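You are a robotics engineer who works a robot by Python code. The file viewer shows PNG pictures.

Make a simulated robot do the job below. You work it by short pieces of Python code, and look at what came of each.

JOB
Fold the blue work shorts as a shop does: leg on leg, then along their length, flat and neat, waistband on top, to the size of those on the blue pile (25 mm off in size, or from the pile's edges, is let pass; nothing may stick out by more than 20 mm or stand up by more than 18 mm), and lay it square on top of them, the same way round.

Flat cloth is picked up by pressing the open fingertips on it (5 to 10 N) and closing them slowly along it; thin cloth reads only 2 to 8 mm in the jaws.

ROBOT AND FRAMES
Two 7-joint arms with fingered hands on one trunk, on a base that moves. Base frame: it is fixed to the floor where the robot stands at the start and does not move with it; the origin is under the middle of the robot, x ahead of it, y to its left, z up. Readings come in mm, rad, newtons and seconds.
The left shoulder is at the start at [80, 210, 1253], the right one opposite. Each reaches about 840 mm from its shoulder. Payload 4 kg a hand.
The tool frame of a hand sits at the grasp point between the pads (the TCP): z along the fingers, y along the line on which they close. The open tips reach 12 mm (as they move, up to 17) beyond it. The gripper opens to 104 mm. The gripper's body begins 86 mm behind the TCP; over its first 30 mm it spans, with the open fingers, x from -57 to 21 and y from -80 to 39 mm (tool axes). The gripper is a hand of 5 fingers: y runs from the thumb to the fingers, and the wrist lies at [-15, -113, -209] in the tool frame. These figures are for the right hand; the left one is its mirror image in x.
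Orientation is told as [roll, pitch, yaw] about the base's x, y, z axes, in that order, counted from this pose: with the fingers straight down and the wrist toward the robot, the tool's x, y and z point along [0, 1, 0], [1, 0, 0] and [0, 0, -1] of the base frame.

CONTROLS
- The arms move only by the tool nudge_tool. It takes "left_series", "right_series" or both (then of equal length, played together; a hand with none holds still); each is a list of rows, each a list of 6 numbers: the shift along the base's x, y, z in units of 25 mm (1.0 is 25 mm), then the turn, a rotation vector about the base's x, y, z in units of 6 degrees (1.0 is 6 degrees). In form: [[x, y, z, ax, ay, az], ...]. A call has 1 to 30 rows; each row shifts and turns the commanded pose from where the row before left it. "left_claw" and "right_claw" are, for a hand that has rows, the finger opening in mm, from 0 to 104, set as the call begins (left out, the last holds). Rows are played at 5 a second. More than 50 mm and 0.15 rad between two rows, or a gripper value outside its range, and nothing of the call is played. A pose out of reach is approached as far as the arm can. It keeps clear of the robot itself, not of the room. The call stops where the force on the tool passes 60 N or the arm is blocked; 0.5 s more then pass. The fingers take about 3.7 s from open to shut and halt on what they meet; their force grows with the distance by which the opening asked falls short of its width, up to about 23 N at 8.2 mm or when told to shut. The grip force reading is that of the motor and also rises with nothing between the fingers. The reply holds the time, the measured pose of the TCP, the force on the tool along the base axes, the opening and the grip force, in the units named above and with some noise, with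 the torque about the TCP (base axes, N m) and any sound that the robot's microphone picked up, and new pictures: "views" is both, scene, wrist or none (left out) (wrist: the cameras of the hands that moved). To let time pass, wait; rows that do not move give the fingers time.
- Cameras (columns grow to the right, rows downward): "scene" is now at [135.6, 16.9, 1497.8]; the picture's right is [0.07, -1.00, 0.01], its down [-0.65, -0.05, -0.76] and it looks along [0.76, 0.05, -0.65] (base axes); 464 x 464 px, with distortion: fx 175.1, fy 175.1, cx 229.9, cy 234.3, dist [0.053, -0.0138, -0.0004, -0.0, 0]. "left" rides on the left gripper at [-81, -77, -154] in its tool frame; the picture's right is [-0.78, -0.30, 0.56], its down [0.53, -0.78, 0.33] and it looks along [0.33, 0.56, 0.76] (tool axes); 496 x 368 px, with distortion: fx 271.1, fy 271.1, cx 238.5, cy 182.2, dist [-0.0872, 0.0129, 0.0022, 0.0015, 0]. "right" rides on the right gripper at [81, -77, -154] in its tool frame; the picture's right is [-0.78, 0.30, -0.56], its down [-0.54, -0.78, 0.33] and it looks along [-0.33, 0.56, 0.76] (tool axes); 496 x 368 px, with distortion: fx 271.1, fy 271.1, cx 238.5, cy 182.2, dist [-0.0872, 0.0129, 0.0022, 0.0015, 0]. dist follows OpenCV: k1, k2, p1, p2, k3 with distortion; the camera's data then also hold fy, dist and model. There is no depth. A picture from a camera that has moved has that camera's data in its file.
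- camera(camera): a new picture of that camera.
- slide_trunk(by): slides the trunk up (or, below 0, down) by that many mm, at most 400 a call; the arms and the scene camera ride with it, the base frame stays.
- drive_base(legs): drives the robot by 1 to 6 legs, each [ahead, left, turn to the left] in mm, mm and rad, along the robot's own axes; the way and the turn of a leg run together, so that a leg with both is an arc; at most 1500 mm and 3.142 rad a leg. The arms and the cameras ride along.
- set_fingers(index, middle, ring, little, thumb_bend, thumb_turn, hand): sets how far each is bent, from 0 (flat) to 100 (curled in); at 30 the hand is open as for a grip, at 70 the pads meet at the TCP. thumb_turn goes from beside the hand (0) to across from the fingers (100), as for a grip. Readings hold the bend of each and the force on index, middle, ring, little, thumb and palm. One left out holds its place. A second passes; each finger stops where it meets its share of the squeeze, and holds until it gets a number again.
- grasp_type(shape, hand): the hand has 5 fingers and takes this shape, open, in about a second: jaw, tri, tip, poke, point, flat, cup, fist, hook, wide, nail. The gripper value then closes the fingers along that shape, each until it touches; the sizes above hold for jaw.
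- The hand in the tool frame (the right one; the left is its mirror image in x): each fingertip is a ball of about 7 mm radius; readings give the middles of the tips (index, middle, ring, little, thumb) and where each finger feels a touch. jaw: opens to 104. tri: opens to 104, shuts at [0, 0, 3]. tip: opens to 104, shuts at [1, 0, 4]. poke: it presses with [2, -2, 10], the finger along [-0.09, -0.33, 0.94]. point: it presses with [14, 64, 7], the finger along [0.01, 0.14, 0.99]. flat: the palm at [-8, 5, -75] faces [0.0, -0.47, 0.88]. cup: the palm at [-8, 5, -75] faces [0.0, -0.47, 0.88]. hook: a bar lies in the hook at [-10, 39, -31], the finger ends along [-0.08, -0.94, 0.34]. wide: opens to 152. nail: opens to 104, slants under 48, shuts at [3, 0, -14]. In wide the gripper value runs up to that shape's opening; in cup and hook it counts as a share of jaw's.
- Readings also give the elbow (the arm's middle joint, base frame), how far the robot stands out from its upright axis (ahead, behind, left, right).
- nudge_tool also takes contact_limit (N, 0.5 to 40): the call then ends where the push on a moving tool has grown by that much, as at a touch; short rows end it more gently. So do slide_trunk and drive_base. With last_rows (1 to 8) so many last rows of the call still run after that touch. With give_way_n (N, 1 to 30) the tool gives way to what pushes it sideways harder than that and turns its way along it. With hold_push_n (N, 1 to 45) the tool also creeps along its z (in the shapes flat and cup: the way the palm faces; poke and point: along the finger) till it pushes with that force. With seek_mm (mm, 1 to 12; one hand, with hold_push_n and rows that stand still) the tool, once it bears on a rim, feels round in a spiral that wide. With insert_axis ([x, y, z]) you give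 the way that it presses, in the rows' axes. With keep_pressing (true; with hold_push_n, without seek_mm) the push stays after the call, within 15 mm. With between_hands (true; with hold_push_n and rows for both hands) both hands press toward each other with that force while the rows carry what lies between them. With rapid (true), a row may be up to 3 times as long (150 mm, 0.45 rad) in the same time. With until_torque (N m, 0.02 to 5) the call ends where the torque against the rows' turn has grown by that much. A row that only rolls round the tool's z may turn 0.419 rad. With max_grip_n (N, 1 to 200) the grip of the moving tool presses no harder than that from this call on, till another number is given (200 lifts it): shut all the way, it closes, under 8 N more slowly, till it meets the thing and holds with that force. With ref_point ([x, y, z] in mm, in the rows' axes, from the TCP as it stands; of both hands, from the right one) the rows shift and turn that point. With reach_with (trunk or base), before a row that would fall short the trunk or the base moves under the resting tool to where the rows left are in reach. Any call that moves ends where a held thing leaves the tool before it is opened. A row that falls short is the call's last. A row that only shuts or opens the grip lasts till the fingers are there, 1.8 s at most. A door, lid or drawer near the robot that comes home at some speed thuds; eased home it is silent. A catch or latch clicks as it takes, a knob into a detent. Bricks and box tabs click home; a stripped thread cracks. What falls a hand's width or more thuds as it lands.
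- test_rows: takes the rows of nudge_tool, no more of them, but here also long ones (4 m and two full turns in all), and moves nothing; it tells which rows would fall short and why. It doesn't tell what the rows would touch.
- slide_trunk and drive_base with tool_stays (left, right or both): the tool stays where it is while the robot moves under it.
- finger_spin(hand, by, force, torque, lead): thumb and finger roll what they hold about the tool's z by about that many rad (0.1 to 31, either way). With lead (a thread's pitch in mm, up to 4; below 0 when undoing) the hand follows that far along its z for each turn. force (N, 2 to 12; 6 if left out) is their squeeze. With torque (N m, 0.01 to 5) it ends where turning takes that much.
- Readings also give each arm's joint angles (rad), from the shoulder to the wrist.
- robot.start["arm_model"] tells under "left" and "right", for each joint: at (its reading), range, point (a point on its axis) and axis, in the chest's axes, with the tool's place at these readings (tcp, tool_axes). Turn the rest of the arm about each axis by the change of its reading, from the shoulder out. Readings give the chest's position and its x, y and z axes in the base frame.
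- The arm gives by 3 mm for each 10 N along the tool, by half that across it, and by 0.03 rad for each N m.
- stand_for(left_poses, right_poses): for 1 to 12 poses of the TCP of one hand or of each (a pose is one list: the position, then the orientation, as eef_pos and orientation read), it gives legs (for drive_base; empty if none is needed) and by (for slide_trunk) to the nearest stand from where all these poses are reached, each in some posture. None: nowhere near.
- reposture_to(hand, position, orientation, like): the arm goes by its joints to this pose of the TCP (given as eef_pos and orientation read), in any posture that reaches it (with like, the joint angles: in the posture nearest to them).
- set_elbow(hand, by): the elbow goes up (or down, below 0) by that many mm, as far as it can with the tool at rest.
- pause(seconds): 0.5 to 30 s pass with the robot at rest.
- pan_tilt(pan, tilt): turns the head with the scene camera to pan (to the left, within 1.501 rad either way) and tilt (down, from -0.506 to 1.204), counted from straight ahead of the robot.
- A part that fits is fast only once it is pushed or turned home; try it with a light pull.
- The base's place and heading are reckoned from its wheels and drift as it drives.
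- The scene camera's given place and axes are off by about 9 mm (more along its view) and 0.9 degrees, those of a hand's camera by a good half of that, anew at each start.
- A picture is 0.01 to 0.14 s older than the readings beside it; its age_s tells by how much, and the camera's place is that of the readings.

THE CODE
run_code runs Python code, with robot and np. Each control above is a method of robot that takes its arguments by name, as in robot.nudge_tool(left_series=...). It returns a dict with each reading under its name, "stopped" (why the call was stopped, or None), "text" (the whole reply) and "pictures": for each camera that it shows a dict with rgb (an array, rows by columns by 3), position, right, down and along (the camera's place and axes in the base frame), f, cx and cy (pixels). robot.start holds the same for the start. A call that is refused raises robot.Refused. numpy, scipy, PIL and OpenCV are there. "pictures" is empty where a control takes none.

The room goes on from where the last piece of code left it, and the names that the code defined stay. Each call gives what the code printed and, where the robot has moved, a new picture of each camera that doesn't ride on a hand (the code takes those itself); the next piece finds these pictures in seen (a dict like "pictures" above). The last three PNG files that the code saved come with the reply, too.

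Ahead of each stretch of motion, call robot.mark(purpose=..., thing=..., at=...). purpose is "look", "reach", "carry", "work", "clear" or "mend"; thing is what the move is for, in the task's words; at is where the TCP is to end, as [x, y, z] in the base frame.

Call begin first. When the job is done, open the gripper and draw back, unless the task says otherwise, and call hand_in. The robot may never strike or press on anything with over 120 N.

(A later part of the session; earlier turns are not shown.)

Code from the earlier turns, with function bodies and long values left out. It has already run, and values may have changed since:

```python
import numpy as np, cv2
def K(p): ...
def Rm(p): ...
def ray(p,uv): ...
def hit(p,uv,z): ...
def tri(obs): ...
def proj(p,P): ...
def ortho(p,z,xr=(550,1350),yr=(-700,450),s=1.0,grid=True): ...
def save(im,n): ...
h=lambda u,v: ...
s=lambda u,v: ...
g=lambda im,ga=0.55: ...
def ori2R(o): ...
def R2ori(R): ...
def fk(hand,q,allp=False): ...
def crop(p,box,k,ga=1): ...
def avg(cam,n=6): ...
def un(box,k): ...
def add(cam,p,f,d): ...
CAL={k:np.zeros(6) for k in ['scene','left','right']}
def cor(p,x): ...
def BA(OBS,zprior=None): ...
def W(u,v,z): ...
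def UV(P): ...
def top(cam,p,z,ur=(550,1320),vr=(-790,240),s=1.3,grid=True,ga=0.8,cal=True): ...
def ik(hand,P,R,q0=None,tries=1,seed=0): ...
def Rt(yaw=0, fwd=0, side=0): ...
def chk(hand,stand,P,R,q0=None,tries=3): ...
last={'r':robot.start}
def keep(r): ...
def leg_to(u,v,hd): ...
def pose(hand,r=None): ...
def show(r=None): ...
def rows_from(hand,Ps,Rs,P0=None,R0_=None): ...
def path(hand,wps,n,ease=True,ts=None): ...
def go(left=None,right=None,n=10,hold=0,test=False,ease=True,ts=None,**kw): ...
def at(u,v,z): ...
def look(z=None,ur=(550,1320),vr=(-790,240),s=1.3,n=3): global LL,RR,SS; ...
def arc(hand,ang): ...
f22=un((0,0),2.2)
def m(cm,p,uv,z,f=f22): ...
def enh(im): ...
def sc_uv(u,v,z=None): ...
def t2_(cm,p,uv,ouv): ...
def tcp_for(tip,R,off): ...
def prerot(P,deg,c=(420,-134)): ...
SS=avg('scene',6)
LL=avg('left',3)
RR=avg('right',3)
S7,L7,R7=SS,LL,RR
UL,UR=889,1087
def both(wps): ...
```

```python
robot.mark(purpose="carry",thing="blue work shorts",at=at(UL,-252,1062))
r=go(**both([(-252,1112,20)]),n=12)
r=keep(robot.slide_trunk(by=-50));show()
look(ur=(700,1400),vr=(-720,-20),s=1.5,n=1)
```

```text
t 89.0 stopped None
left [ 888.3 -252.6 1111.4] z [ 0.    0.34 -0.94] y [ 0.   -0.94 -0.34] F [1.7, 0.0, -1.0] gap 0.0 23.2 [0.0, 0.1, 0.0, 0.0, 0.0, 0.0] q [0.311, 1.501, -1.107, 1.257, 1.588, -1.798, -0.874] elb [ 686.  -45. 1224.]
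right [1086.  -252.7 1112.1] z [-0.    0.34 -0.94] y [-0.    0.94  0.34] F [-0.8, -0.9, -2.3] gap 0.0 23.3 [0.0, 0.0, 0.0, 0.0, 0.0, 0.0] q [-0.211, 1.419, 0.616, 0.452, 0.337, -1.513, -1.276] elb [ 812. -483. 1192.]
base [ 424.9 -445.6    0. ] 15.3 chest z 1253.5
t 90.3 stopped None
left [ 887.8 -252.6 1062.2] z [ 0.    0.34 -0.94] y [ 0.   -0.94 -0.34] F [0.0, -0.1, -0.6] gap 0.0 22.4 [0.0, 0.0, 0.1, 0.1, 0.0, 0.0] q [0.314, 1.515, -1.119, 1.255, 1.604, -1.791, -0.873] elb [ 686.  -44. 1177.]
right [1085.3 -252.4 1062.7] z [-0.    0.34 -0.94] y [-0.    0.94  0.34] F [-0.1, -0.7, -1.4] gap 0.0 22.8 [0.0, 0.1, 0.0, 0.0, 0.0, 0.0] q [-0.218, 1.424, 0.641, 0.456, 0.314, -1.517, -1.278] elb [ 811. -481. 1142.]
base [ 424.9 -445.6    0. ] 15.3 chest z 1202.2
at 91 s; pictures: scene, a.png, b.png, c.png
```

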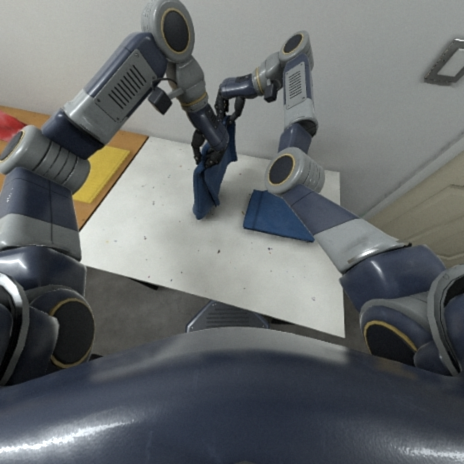

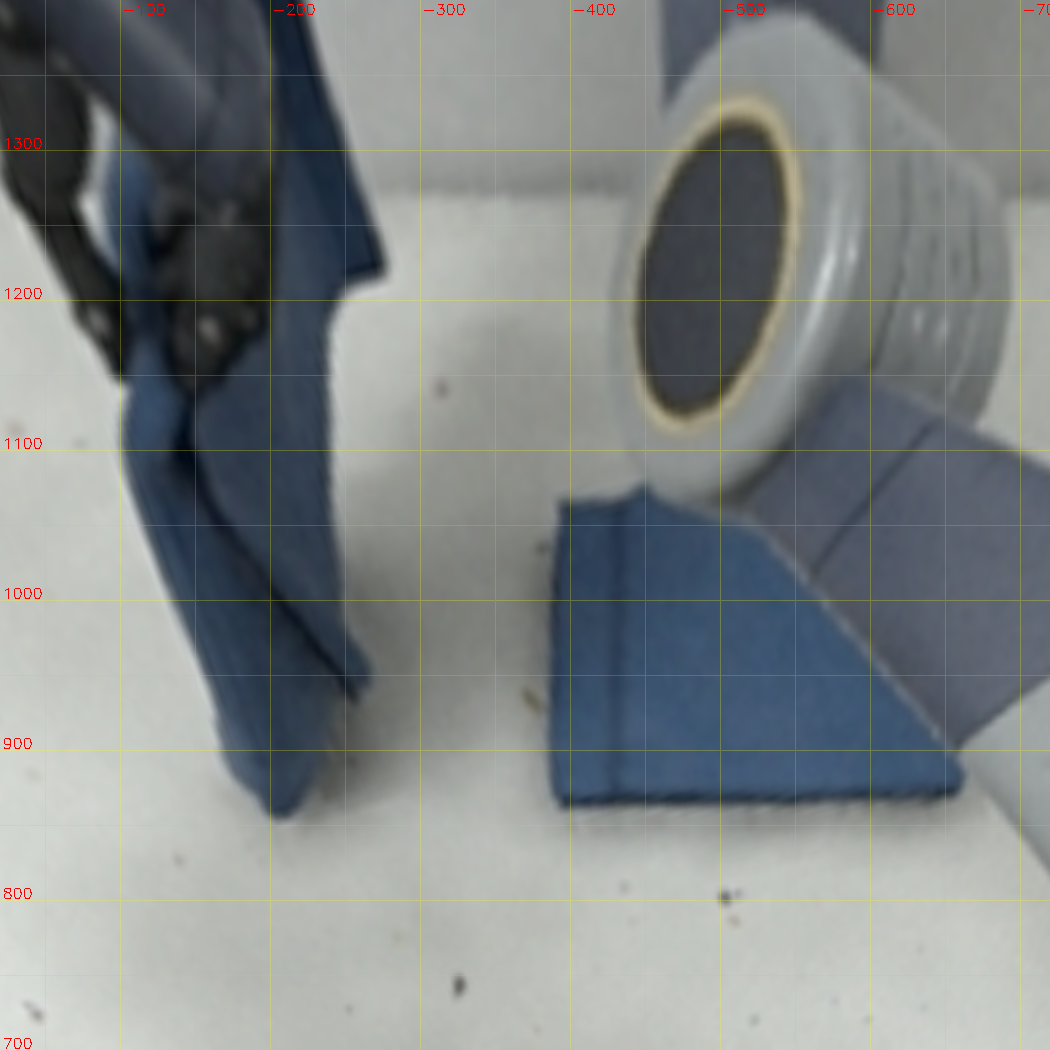

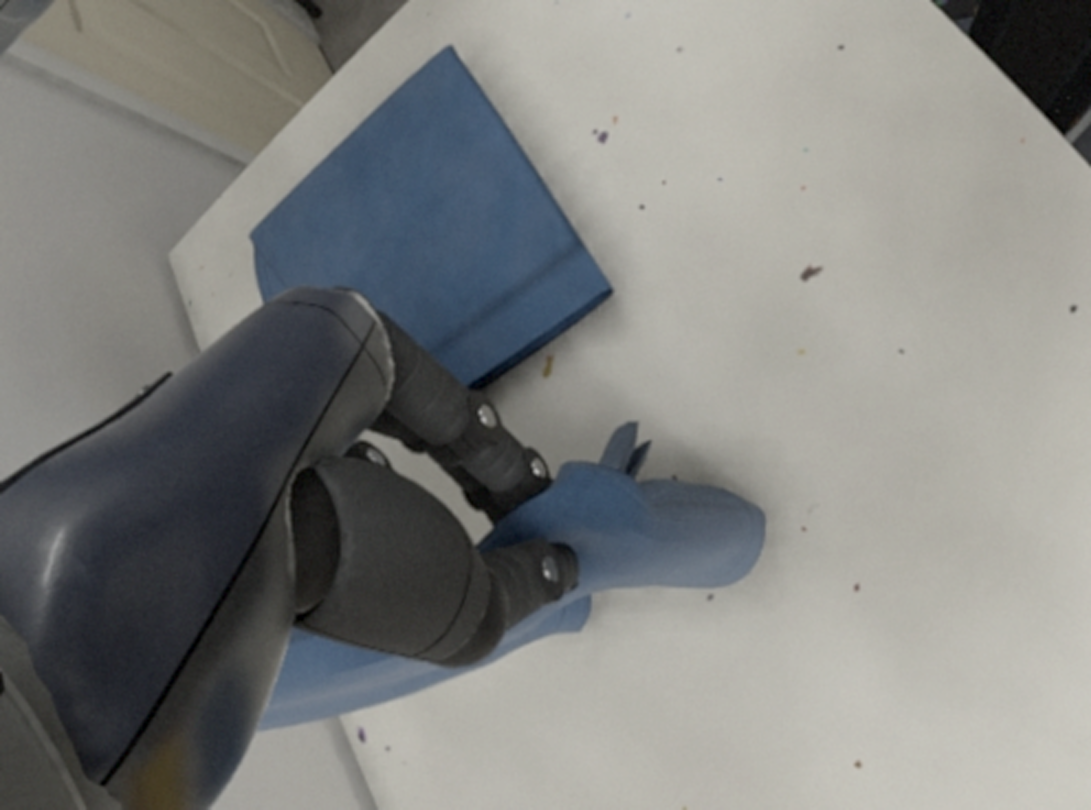

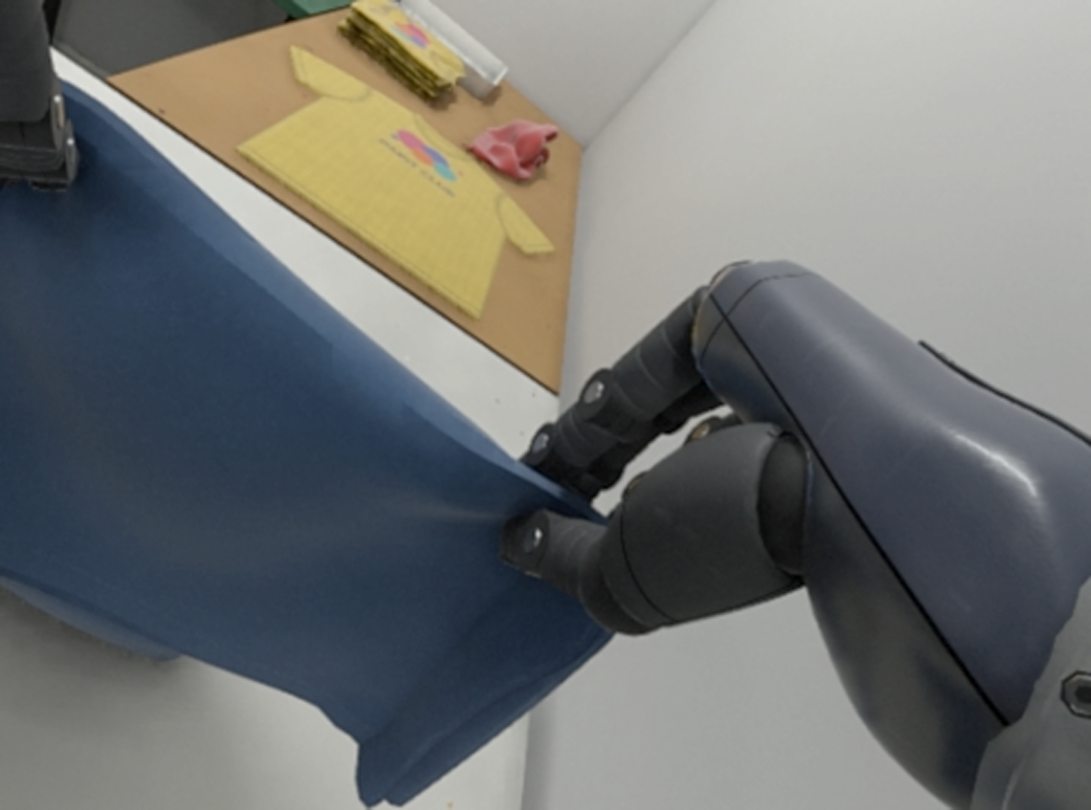

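```python
UL,UR=888,1086
A=both([(-292,1043,20),(-352,993,20),(-385,986,19)])
go(**A,n=12,test=True)
r=go(**A,n=12)
look(ur=(700,1400),vr=(-720,-20),s=1.5,n=2)
```

```text
every row is in reach
left fingertips at the last pose, as now bent (base frame): [[947.0, -181.0, 981.0], [959.0, -177.0, 980.0], [979.0, -172.0, 985.0], [995.0, -174.0, 996.0], [948.0, -165.0, 987.0]]
right fingertips at the last pose, as now bent (base frame): [[1139.0, -130.0, 982.0], [1154.0, -128.0, 982.0], [1173.0, -128.0, 985.0], [1188.0, -127.0, 997.0], [1147.0, -147.0, 978.0]]
t 94.8 stopped None
left [ 889.  -385.3  986. ] z [ 0.    0.33 -0.95] y [-0.01 -0.95 -0.33] F [1.4, -0.6, -0.2] gap 0.0 22.5 [0.0, 0.0, 0.0, 0.0, 0.0, 0.0] q [0.031, 1.389, -1.223, 1.21, 1.475, -1.583, -0.709] elb [ 721. -119. 1142.]
right [1087.2 -385.2  985.6] z [-0.    0.32 -0.95] y [0.01 0.95 0.32] F [-0.5, -1.7, -0.6] gap 0.0 23.7 [0.1, 0.1, 0.1, 0.1, 0.0, 0.0] q [-0.075, 1.185, 0.667, 0.712, 0.37, -1.742, -1.452] elb [ 809. -526. 1076.]
base [ 424.9 -445.6    0. ] 15.3 chest z 1203.0
at 95 s; pictures: scene, a.png, b.png, c.png
```

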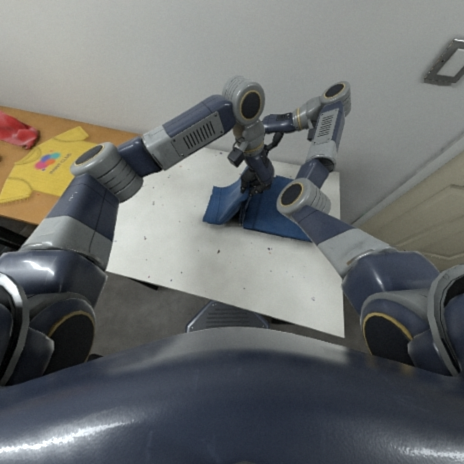

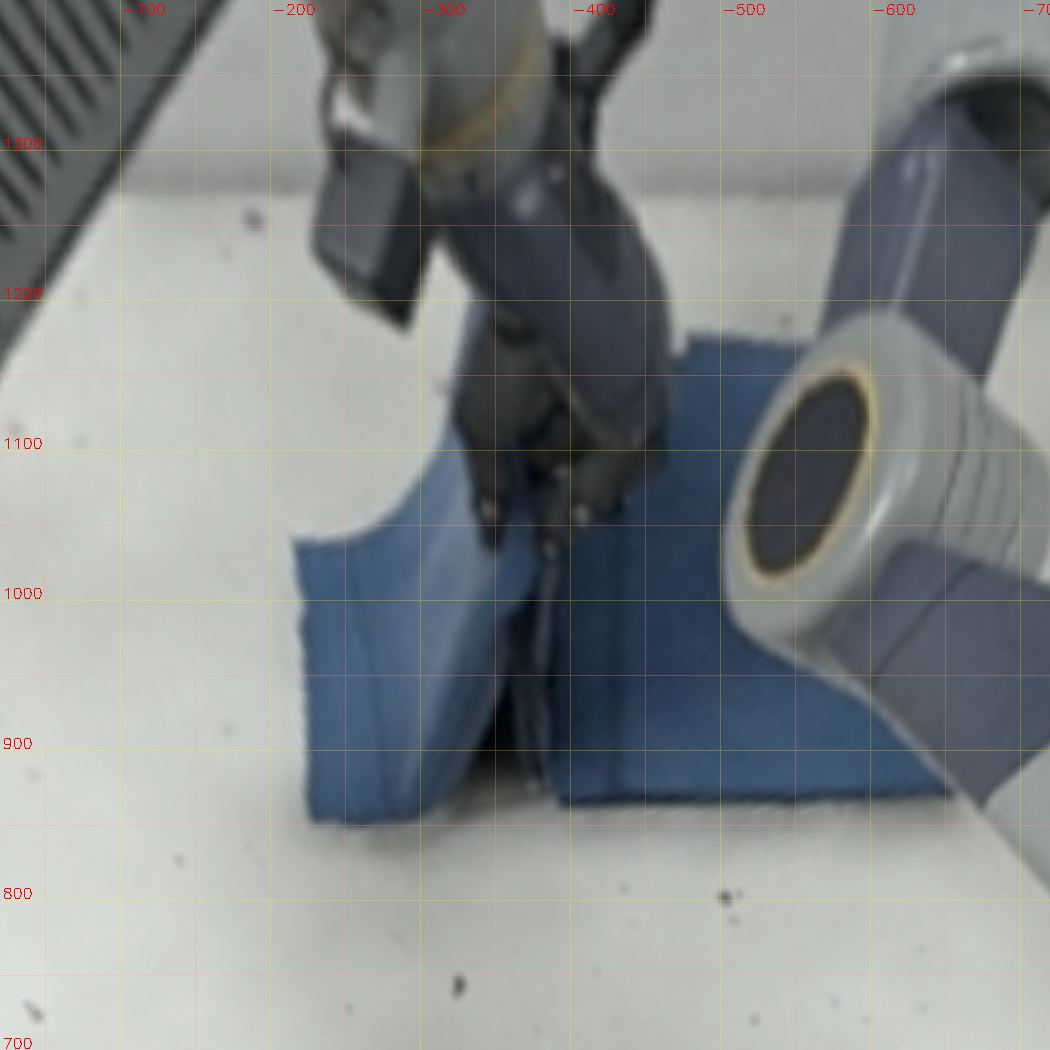

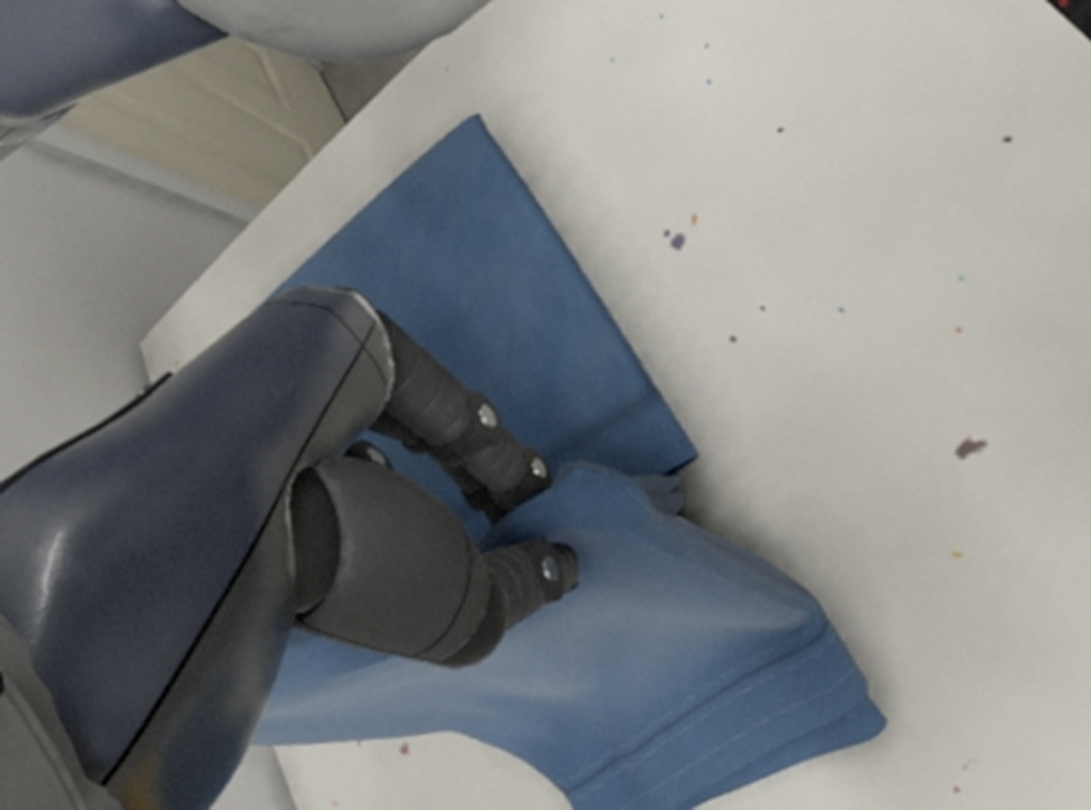

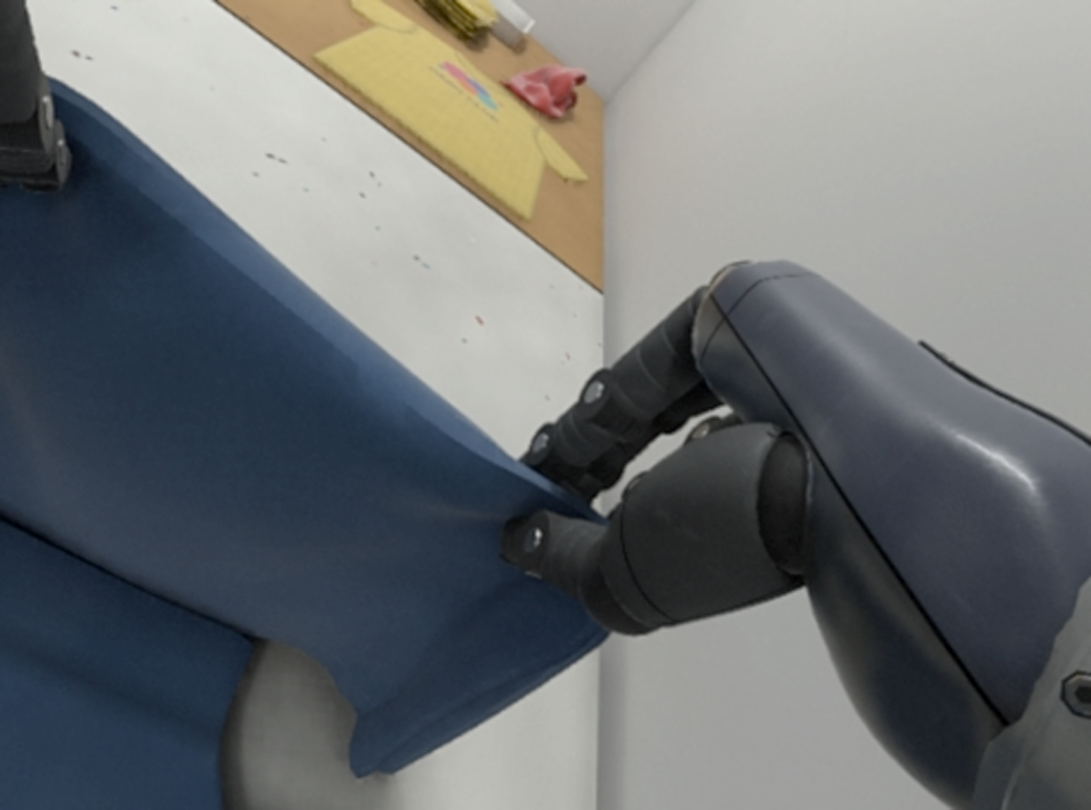

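```python
UL,UR=892,1090
A=both([(-450,981,16),(-515,962,12)])
go(**A,n=12,test=True)
robot.mark(purpose="carry",thing="blue work shorts",at=at(UL,-635,848))
r=go(**A,n=12)
look(ur=(750,1300),vr=(-760,-160),s=2,n=2)
```

```text
every row is in reach
left fingertips at the last pose, as now bent (base frame): [[979.0, -307.0, 957.0], [991.0, -303.0, 956.0], [1011.0, -298.0, 961.0], [1027.0, -299.0, 973.0], [980.0, -290.0, 961.0]]
right fingertips at the last pose, as now bent (base frame): [[1170.0, -257.0, 958.0], [1186.0, -254.0, 958.0], [1205.0, -254.0, 962.0], [1219.0, -251.0, 974.0], [1179.0, -273.0, 956.0]]
t 97.6 stopped None
left [ 892.5 -515.2  961.6] z [-0.    0.21 -0.98] y [ 0.   -0.98 -0.21] F [0.7, 0.3, -1.1] gap 0.0 23.1 [0.1, 0.0, 0.0, 0.1, 0.0, 0.1] q [-0.267, 1.356, -1.199, 0.983, 1.442, -1.403, -0.654] elb [ 737. -205. 1131.]
right [1090.4 -515.7  961.6] z [ 0.    0.21 -0.98] y [-0.01  0.98  0.21] F [-0.8, -0.8, -1.4] gap 0.0 22.6 [0.1, 0.0, 0.1, 0.1, 0.0, 0.0] q [0.15, 1.169, 0.593, 0.698, 0.332, -1.892, -1.6] elb [ 822. -586. 1070.]
base [ 424.9 -445.6    0. ] 15.3 chest z 1202.6
at 98 s; pictures: scene, a.png, b.png, c.png
```

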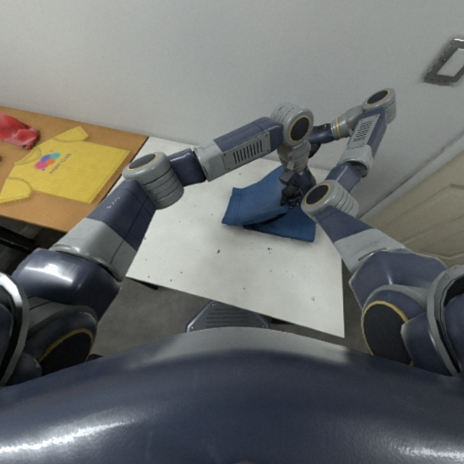

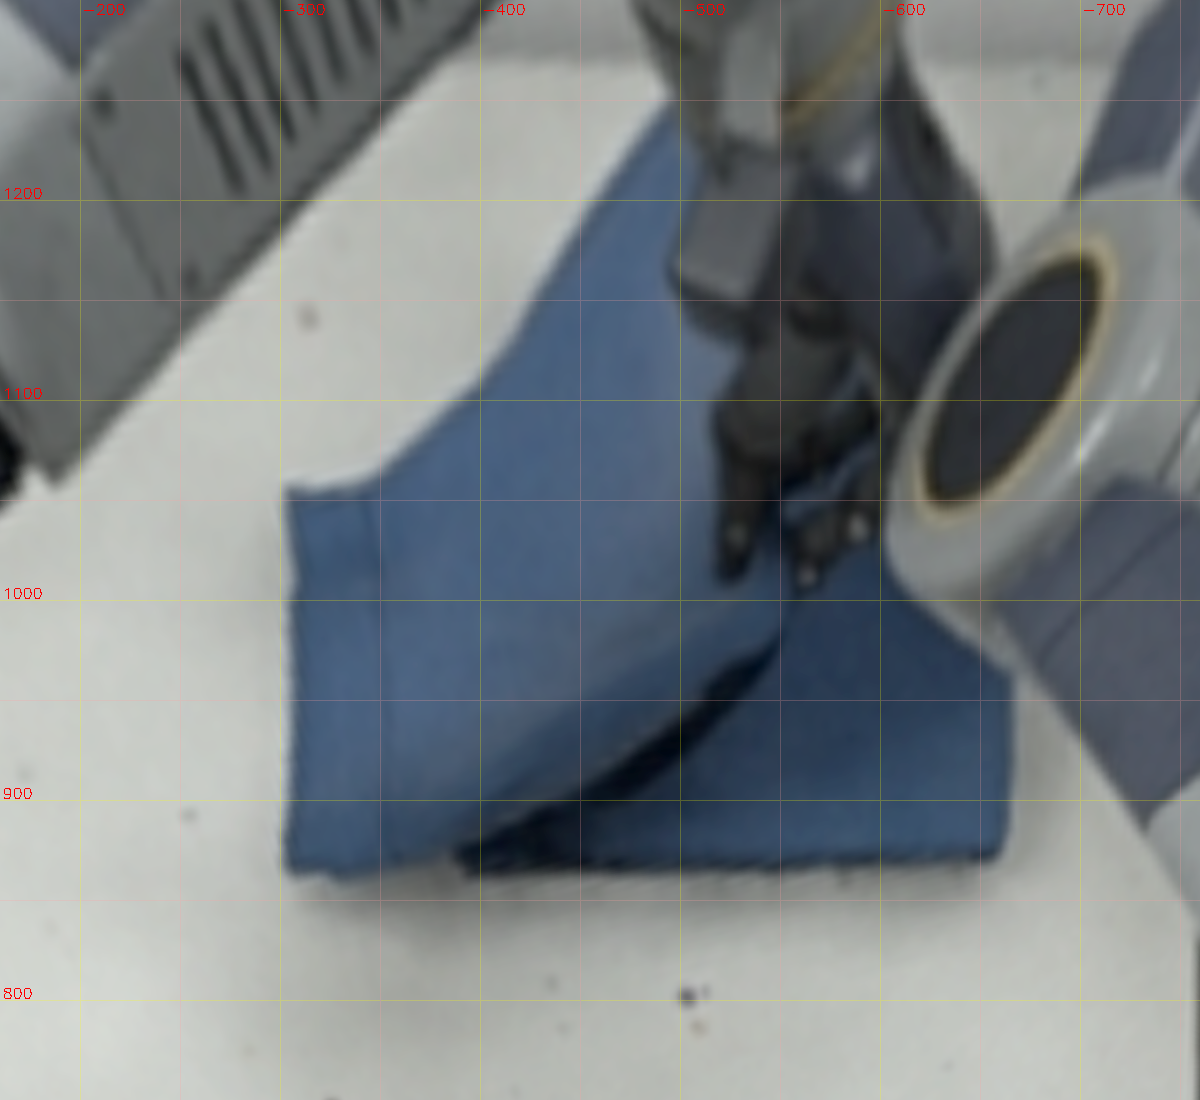

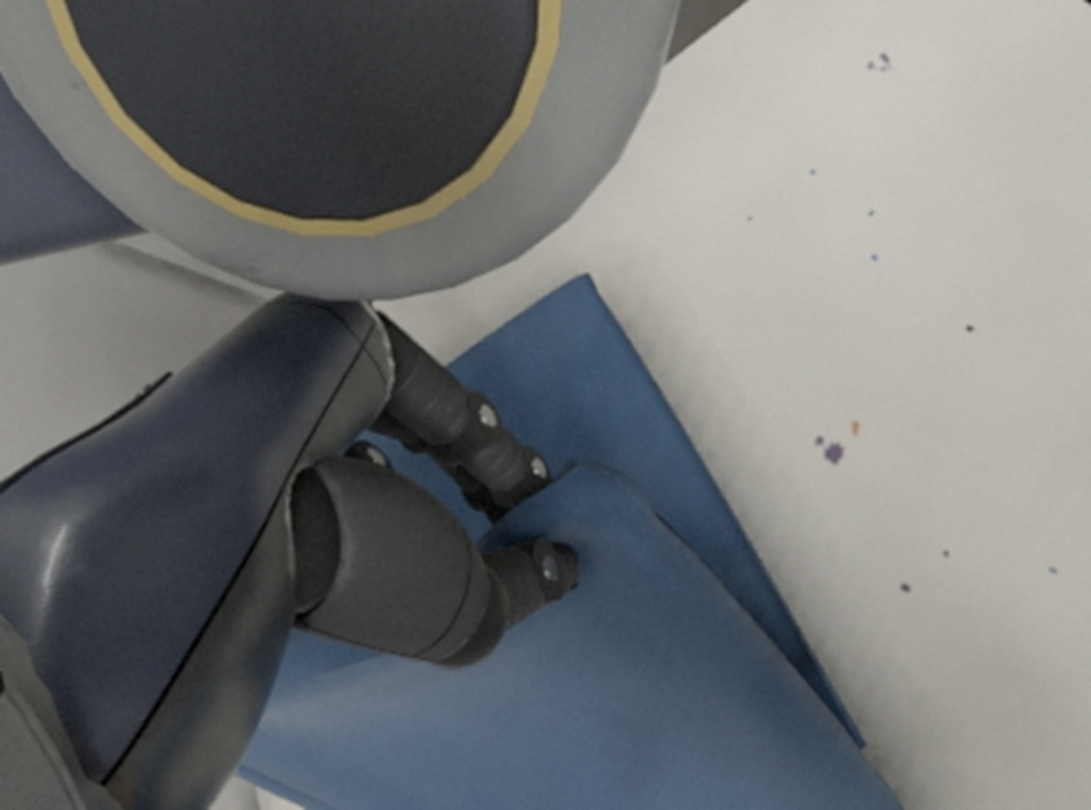

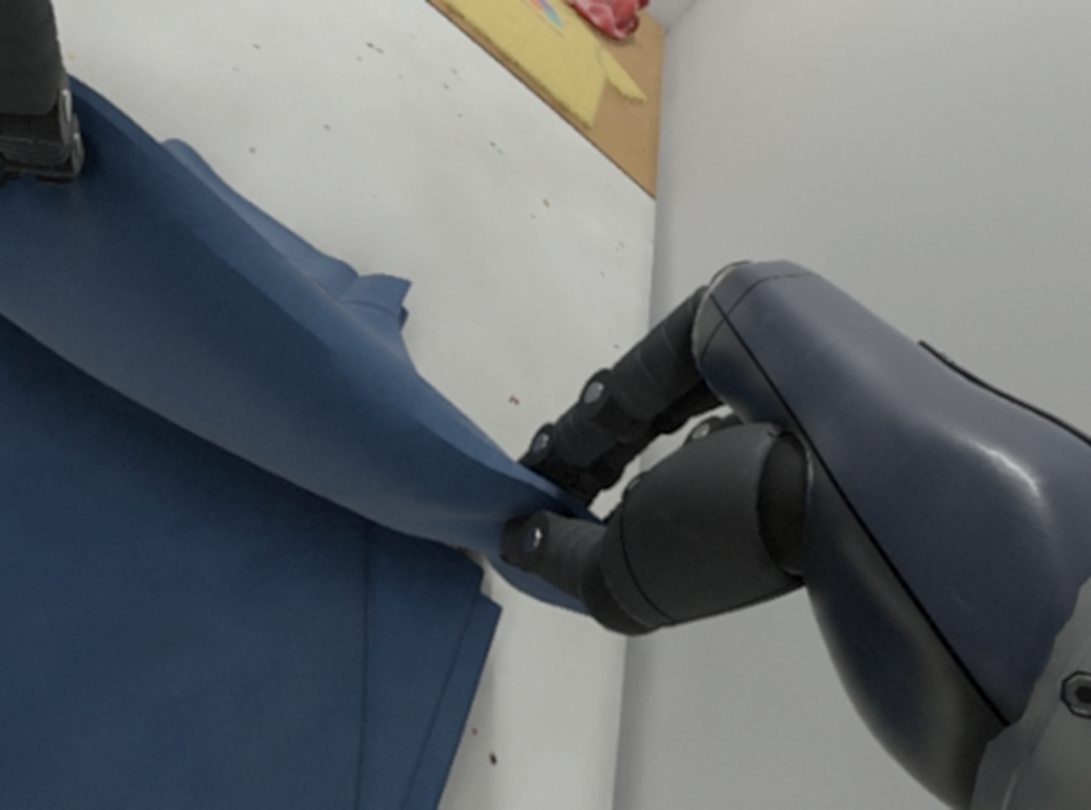

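```python
UL,UR=889,1087
A=both([(-548,915,7),(-603,862,4)])
go(**A,n=13,test=True)
r=go(**A,n=13)
look(z=834,ur=(750,1300),vr=(-760,-160),s=2,n=3)
```

```text
every row is in reach
left fingertips at the last pose, as now bent (base frame): [[995.0, -394.0, 858.0], [1007.0, -390.0, 857.0], [1027.0, -384.0, 862.0], [1043.0, -384.0, 874.0], [996.0, -377.0, 860.0]]
right fingertips at the last pose, as now bent (base frame): [[1187.0, -343.0, 857.0], [1202.0, -340.0, 857.0], [1221.0, -340.0, 862.0], [1235.0, -335.0, 874.0], [1196.0, -361.0, 858.0]]
t 100.8 stopped None
left [ 888.4 -602.5  862.3] z [-0.    0.07 -1.  ] y [-0.   -1.   -0.07] F [-0.1, 1.5, 1.9] gap 0.0 23.0 [0.0, 0.0, 0.1, 0.0, 0.0, 0.0] q [-0.482, 1.19, -1.175, 0.714, 1.44, -1.101, -0.82] elb [ 718. -264. 1084.]
right [1086.9 -602.4  862. ] z [ 0.    0.07 -1.  ] y [0.   1.   0.07] F [-0.7, 2.0, -0.1] gap 0.0 23.0 [0.1, 0.0, 0.1, 0.1, 0.0, 0.1] q [0.319, 1.089, 0.501, 0.534, 0.25, -1.759, -1.806] elb [ 814. -632. 1048.]
base [ 424.9 -445.6    0. ] 15.3 chest z 1202.7
at 101 s; pictures: scene, a.png, b.png, c.png
```

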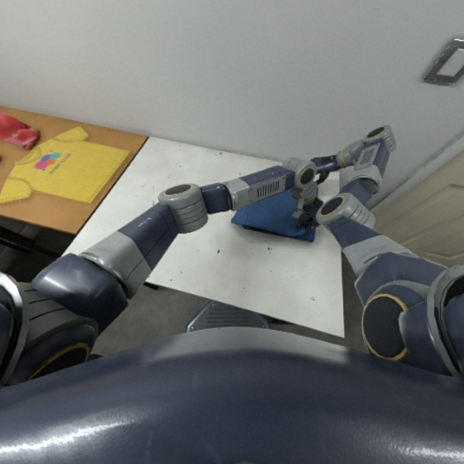

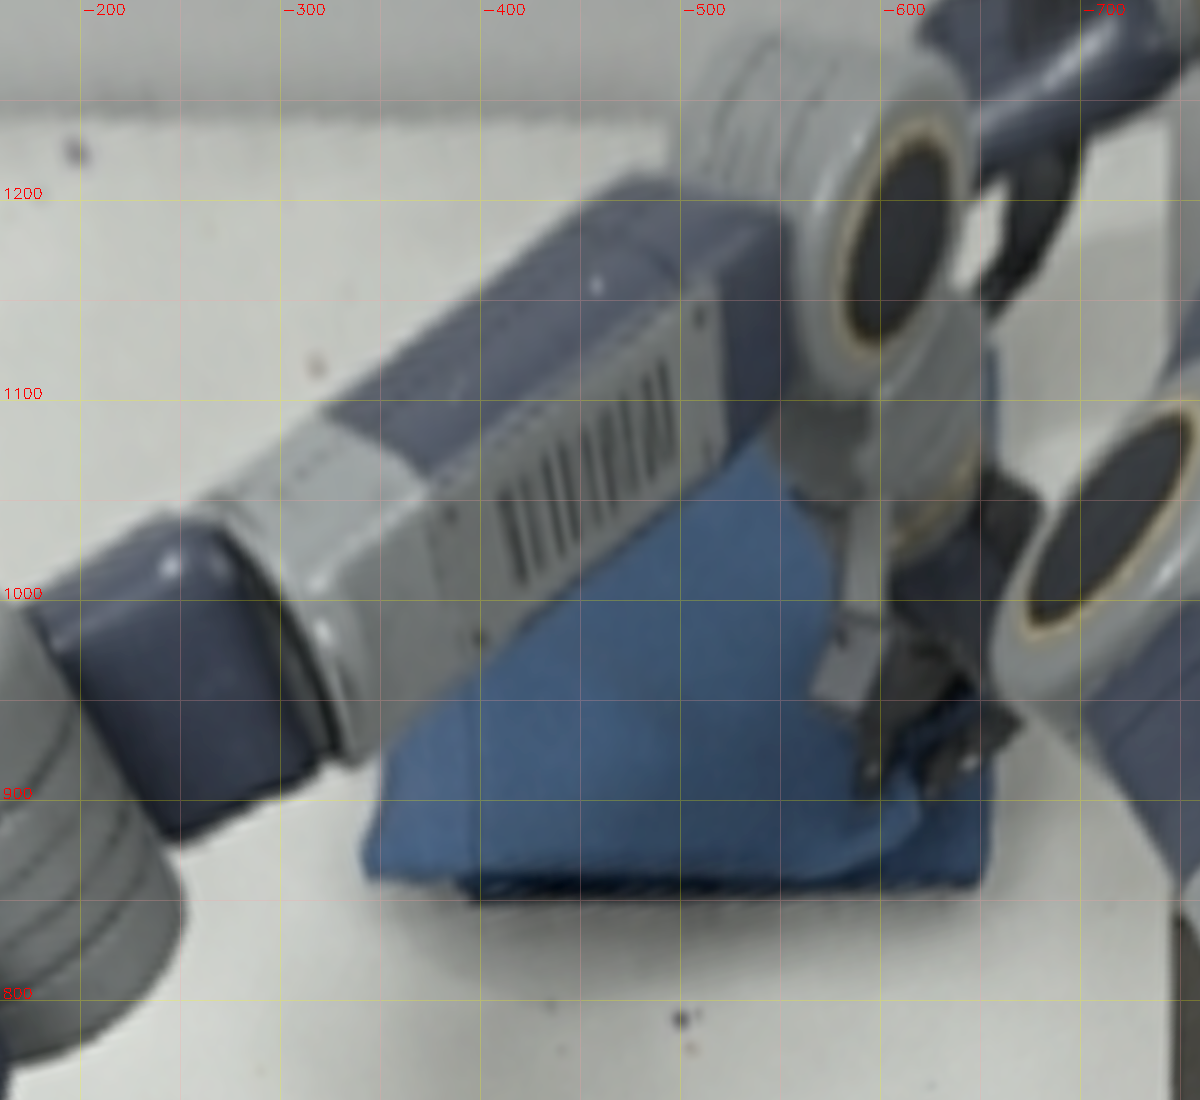

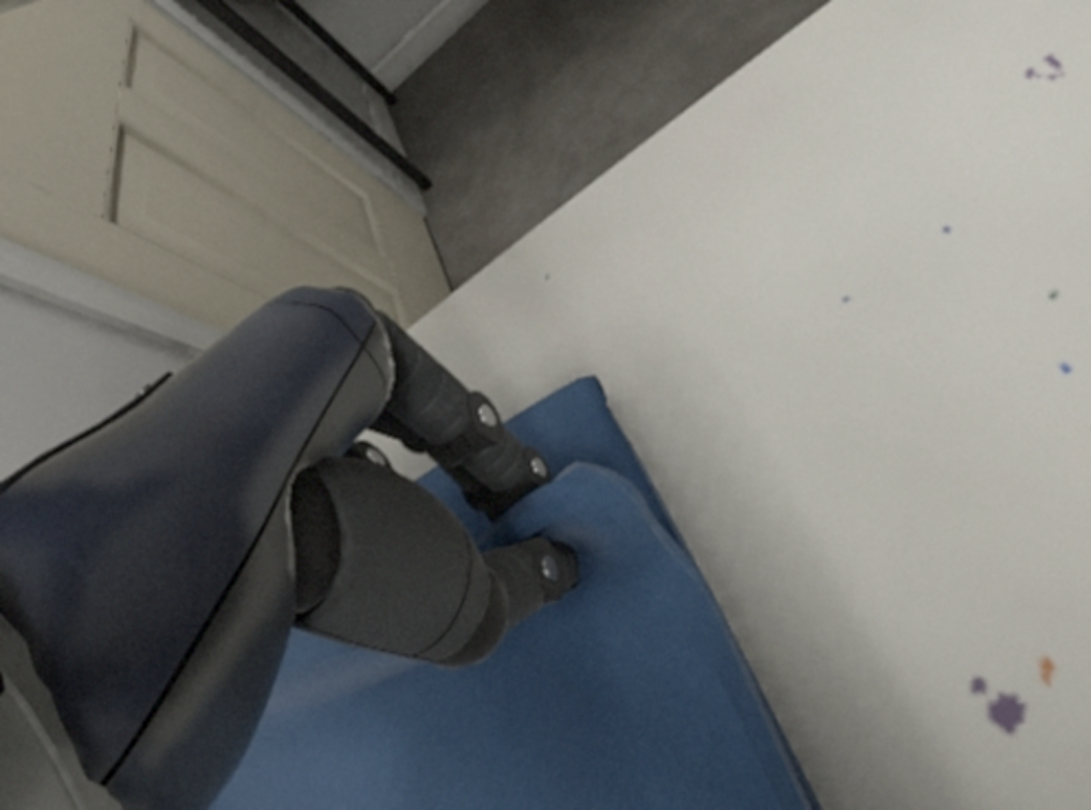

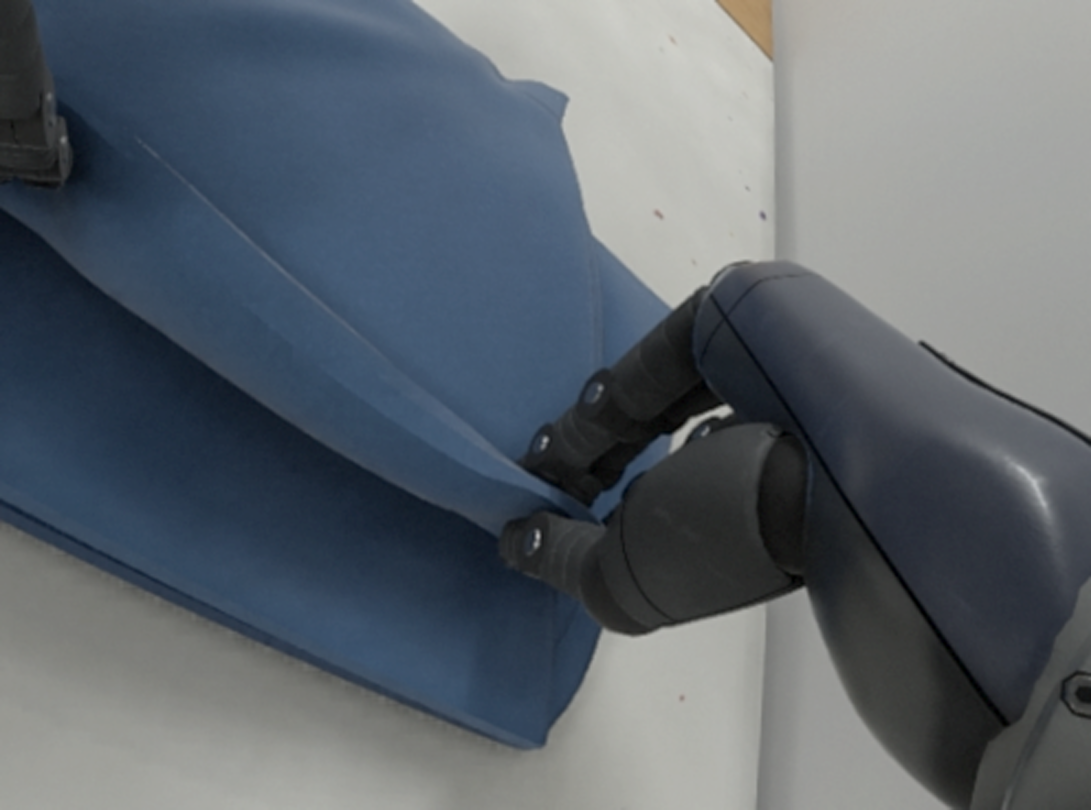

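```python
print('waist far',[m('right',RR,(569,97),z) for z in (815,830,845)],'hem x',m('right',RR,(592,235),830),'pile corner',m('right',RR,(543,748),815))
UL,UR=888,1086
A=both([(-620,854,6),(-640,851,9)])
go(**A,n=8,test=True)
r=go(**A,n=8)
look(z=834,ur=(750,1300),vr=(-760,-160),s=2,n=3)
```

```text
waist far [array([1047.3, -296.9,  815. ]), array([1044.1, -327.4,  830. ]), array([1040.9, -357.8,  845. ])] hem x [1089.6 -427.1  830. ] pile corner [1143.4 -661.3  815. ]
every row is in reach
left fingertips at the last pose, as now bent (base frame): [[1003.0, -430.0, 846.0], [1015.0, -426.0, 845.0], [1035.0, -421.0, 851.0], [1051.0, -421.0, 862.0], [1004.0, -413.0, 850.0]]
right fingertips at the last pose, as now bent (base frame): [[1194.0, -381.0, 848.0], [1210.0, -377.0, 847.0], [1228.0, -377.0, 851.0], [1243.0, -373.0, 863.0], [1203.0, -397.0, 846.0]]
t 103.0 stopped None
left [ 888.  -639.6  853.1] z [-0.    0.16 -0.99] y [ 0.   -0.99 -0.16] F [-0.3, 3.3, 4.1] gap 0.0 23.4 [0.0, 0.0, 0.0, 0.0, 0.1, 0.0] q [-0.717, 1.271, -1.155, 0.4, 1.442, -1.105, -0.86] elb [ 709. -331. 1106.]
right [1086.3 -639.2  854.2] z [ 0.    0.16 -0.99] y [0.   0.99 0.16] F [-2.0, 2.1, 5.7] gap 0.0 22.7 [0.1, 0.1, 0.1, 0.0, 0.0, 0.0] q [0.468, 1.162, 0.52, 0.309, 0.278, -1.723, -1.92] elb [ 820. -672. 1068.]
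base [ 424.9 -445.6    0. ] 15.3 chest z 1202.7
at 103 s; pictures: scene, a.png, b.png, c.png
```

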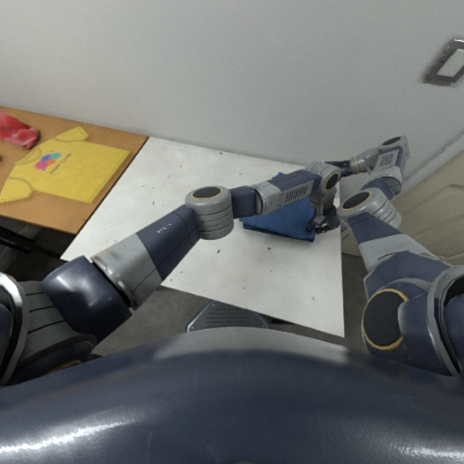

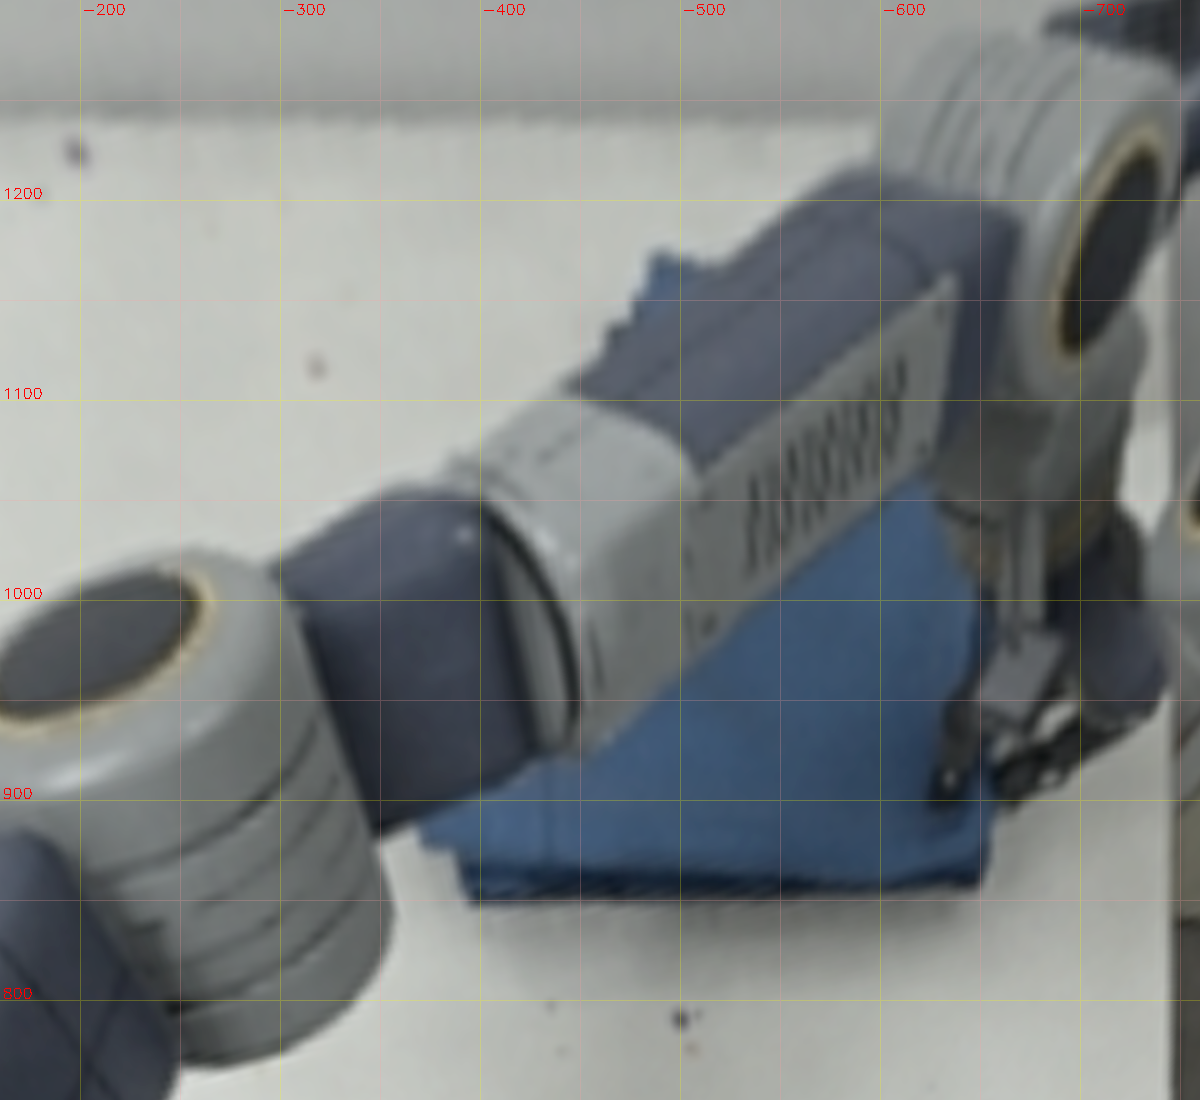

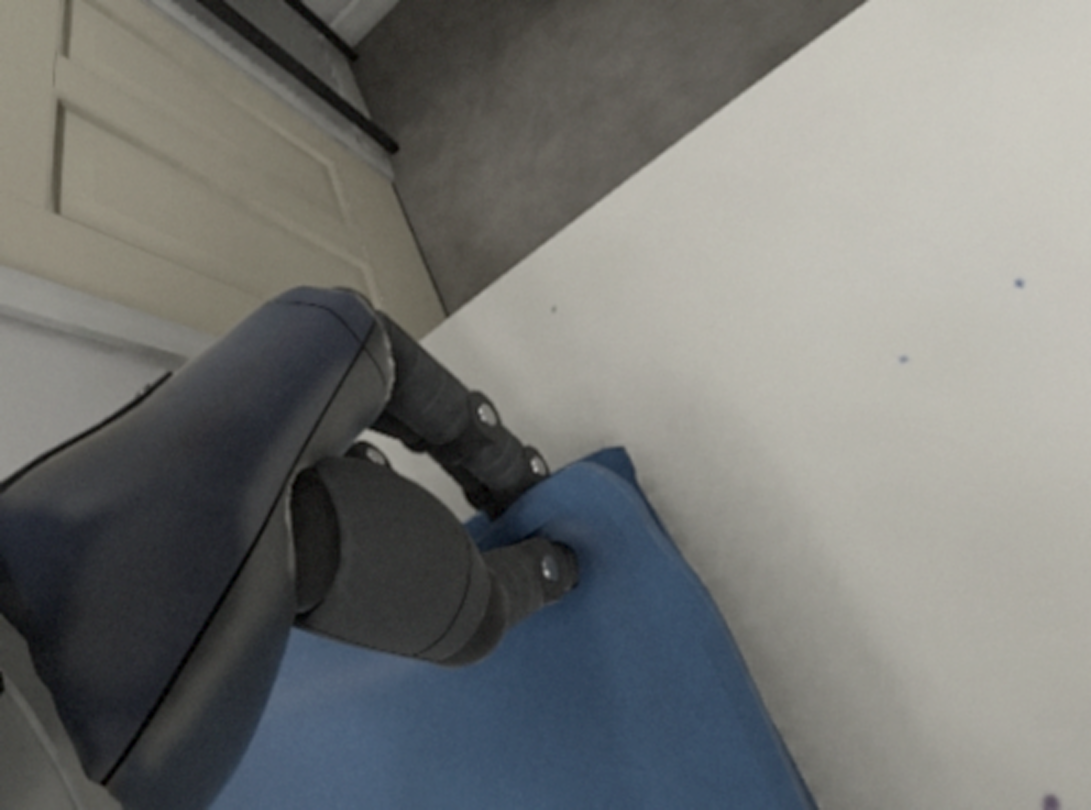

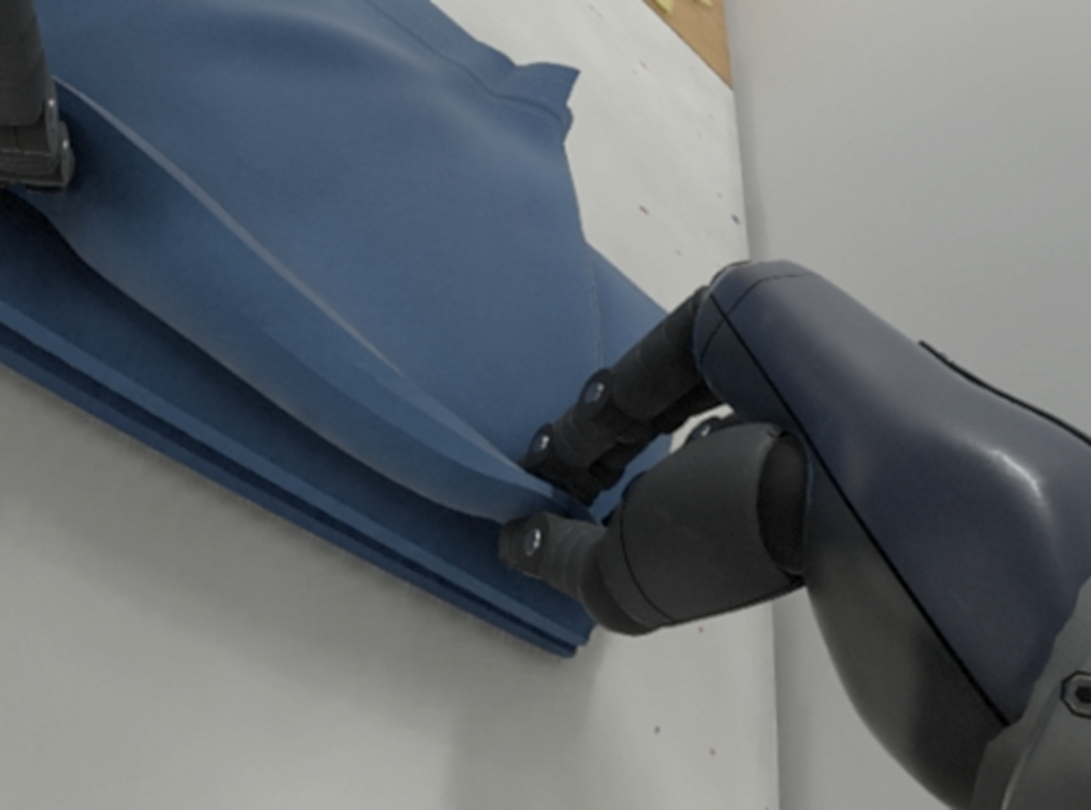

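```python
SS=avg('scene',8);RR=avg('right',4);LL=avg('left',3)
save(np.hstack([top('right',RR,848,(800,1220),(-700,-320),1.8),top('right',R7,841,(800,1220),(-700,-320),1.8)]),'a.png')
save(np.hstack([top('left',LL,843,(800,1000),(-700,-500),3.2),top('left',L7,838,(800,1000),(-700,-500),3.2)]),'b.png')
save(enh(crop(SS,(232,205,325,250),14)),'c.png')
print(tri([(cor(L7,CAL['left']),f22(635,297)),(cor(LL,CAL['left']),f22(625,447))])[0].round(),UV(tri([(cor(L7,CAL['left']),f22(635,297)),(cor(LL,CAL['left']),f22(625,447))])[0]).round())
```

```text
[ 982. -447.  831.] [ 858. -654.  831.]
at 103 s; pictures: a.png, b.png, c.png
```

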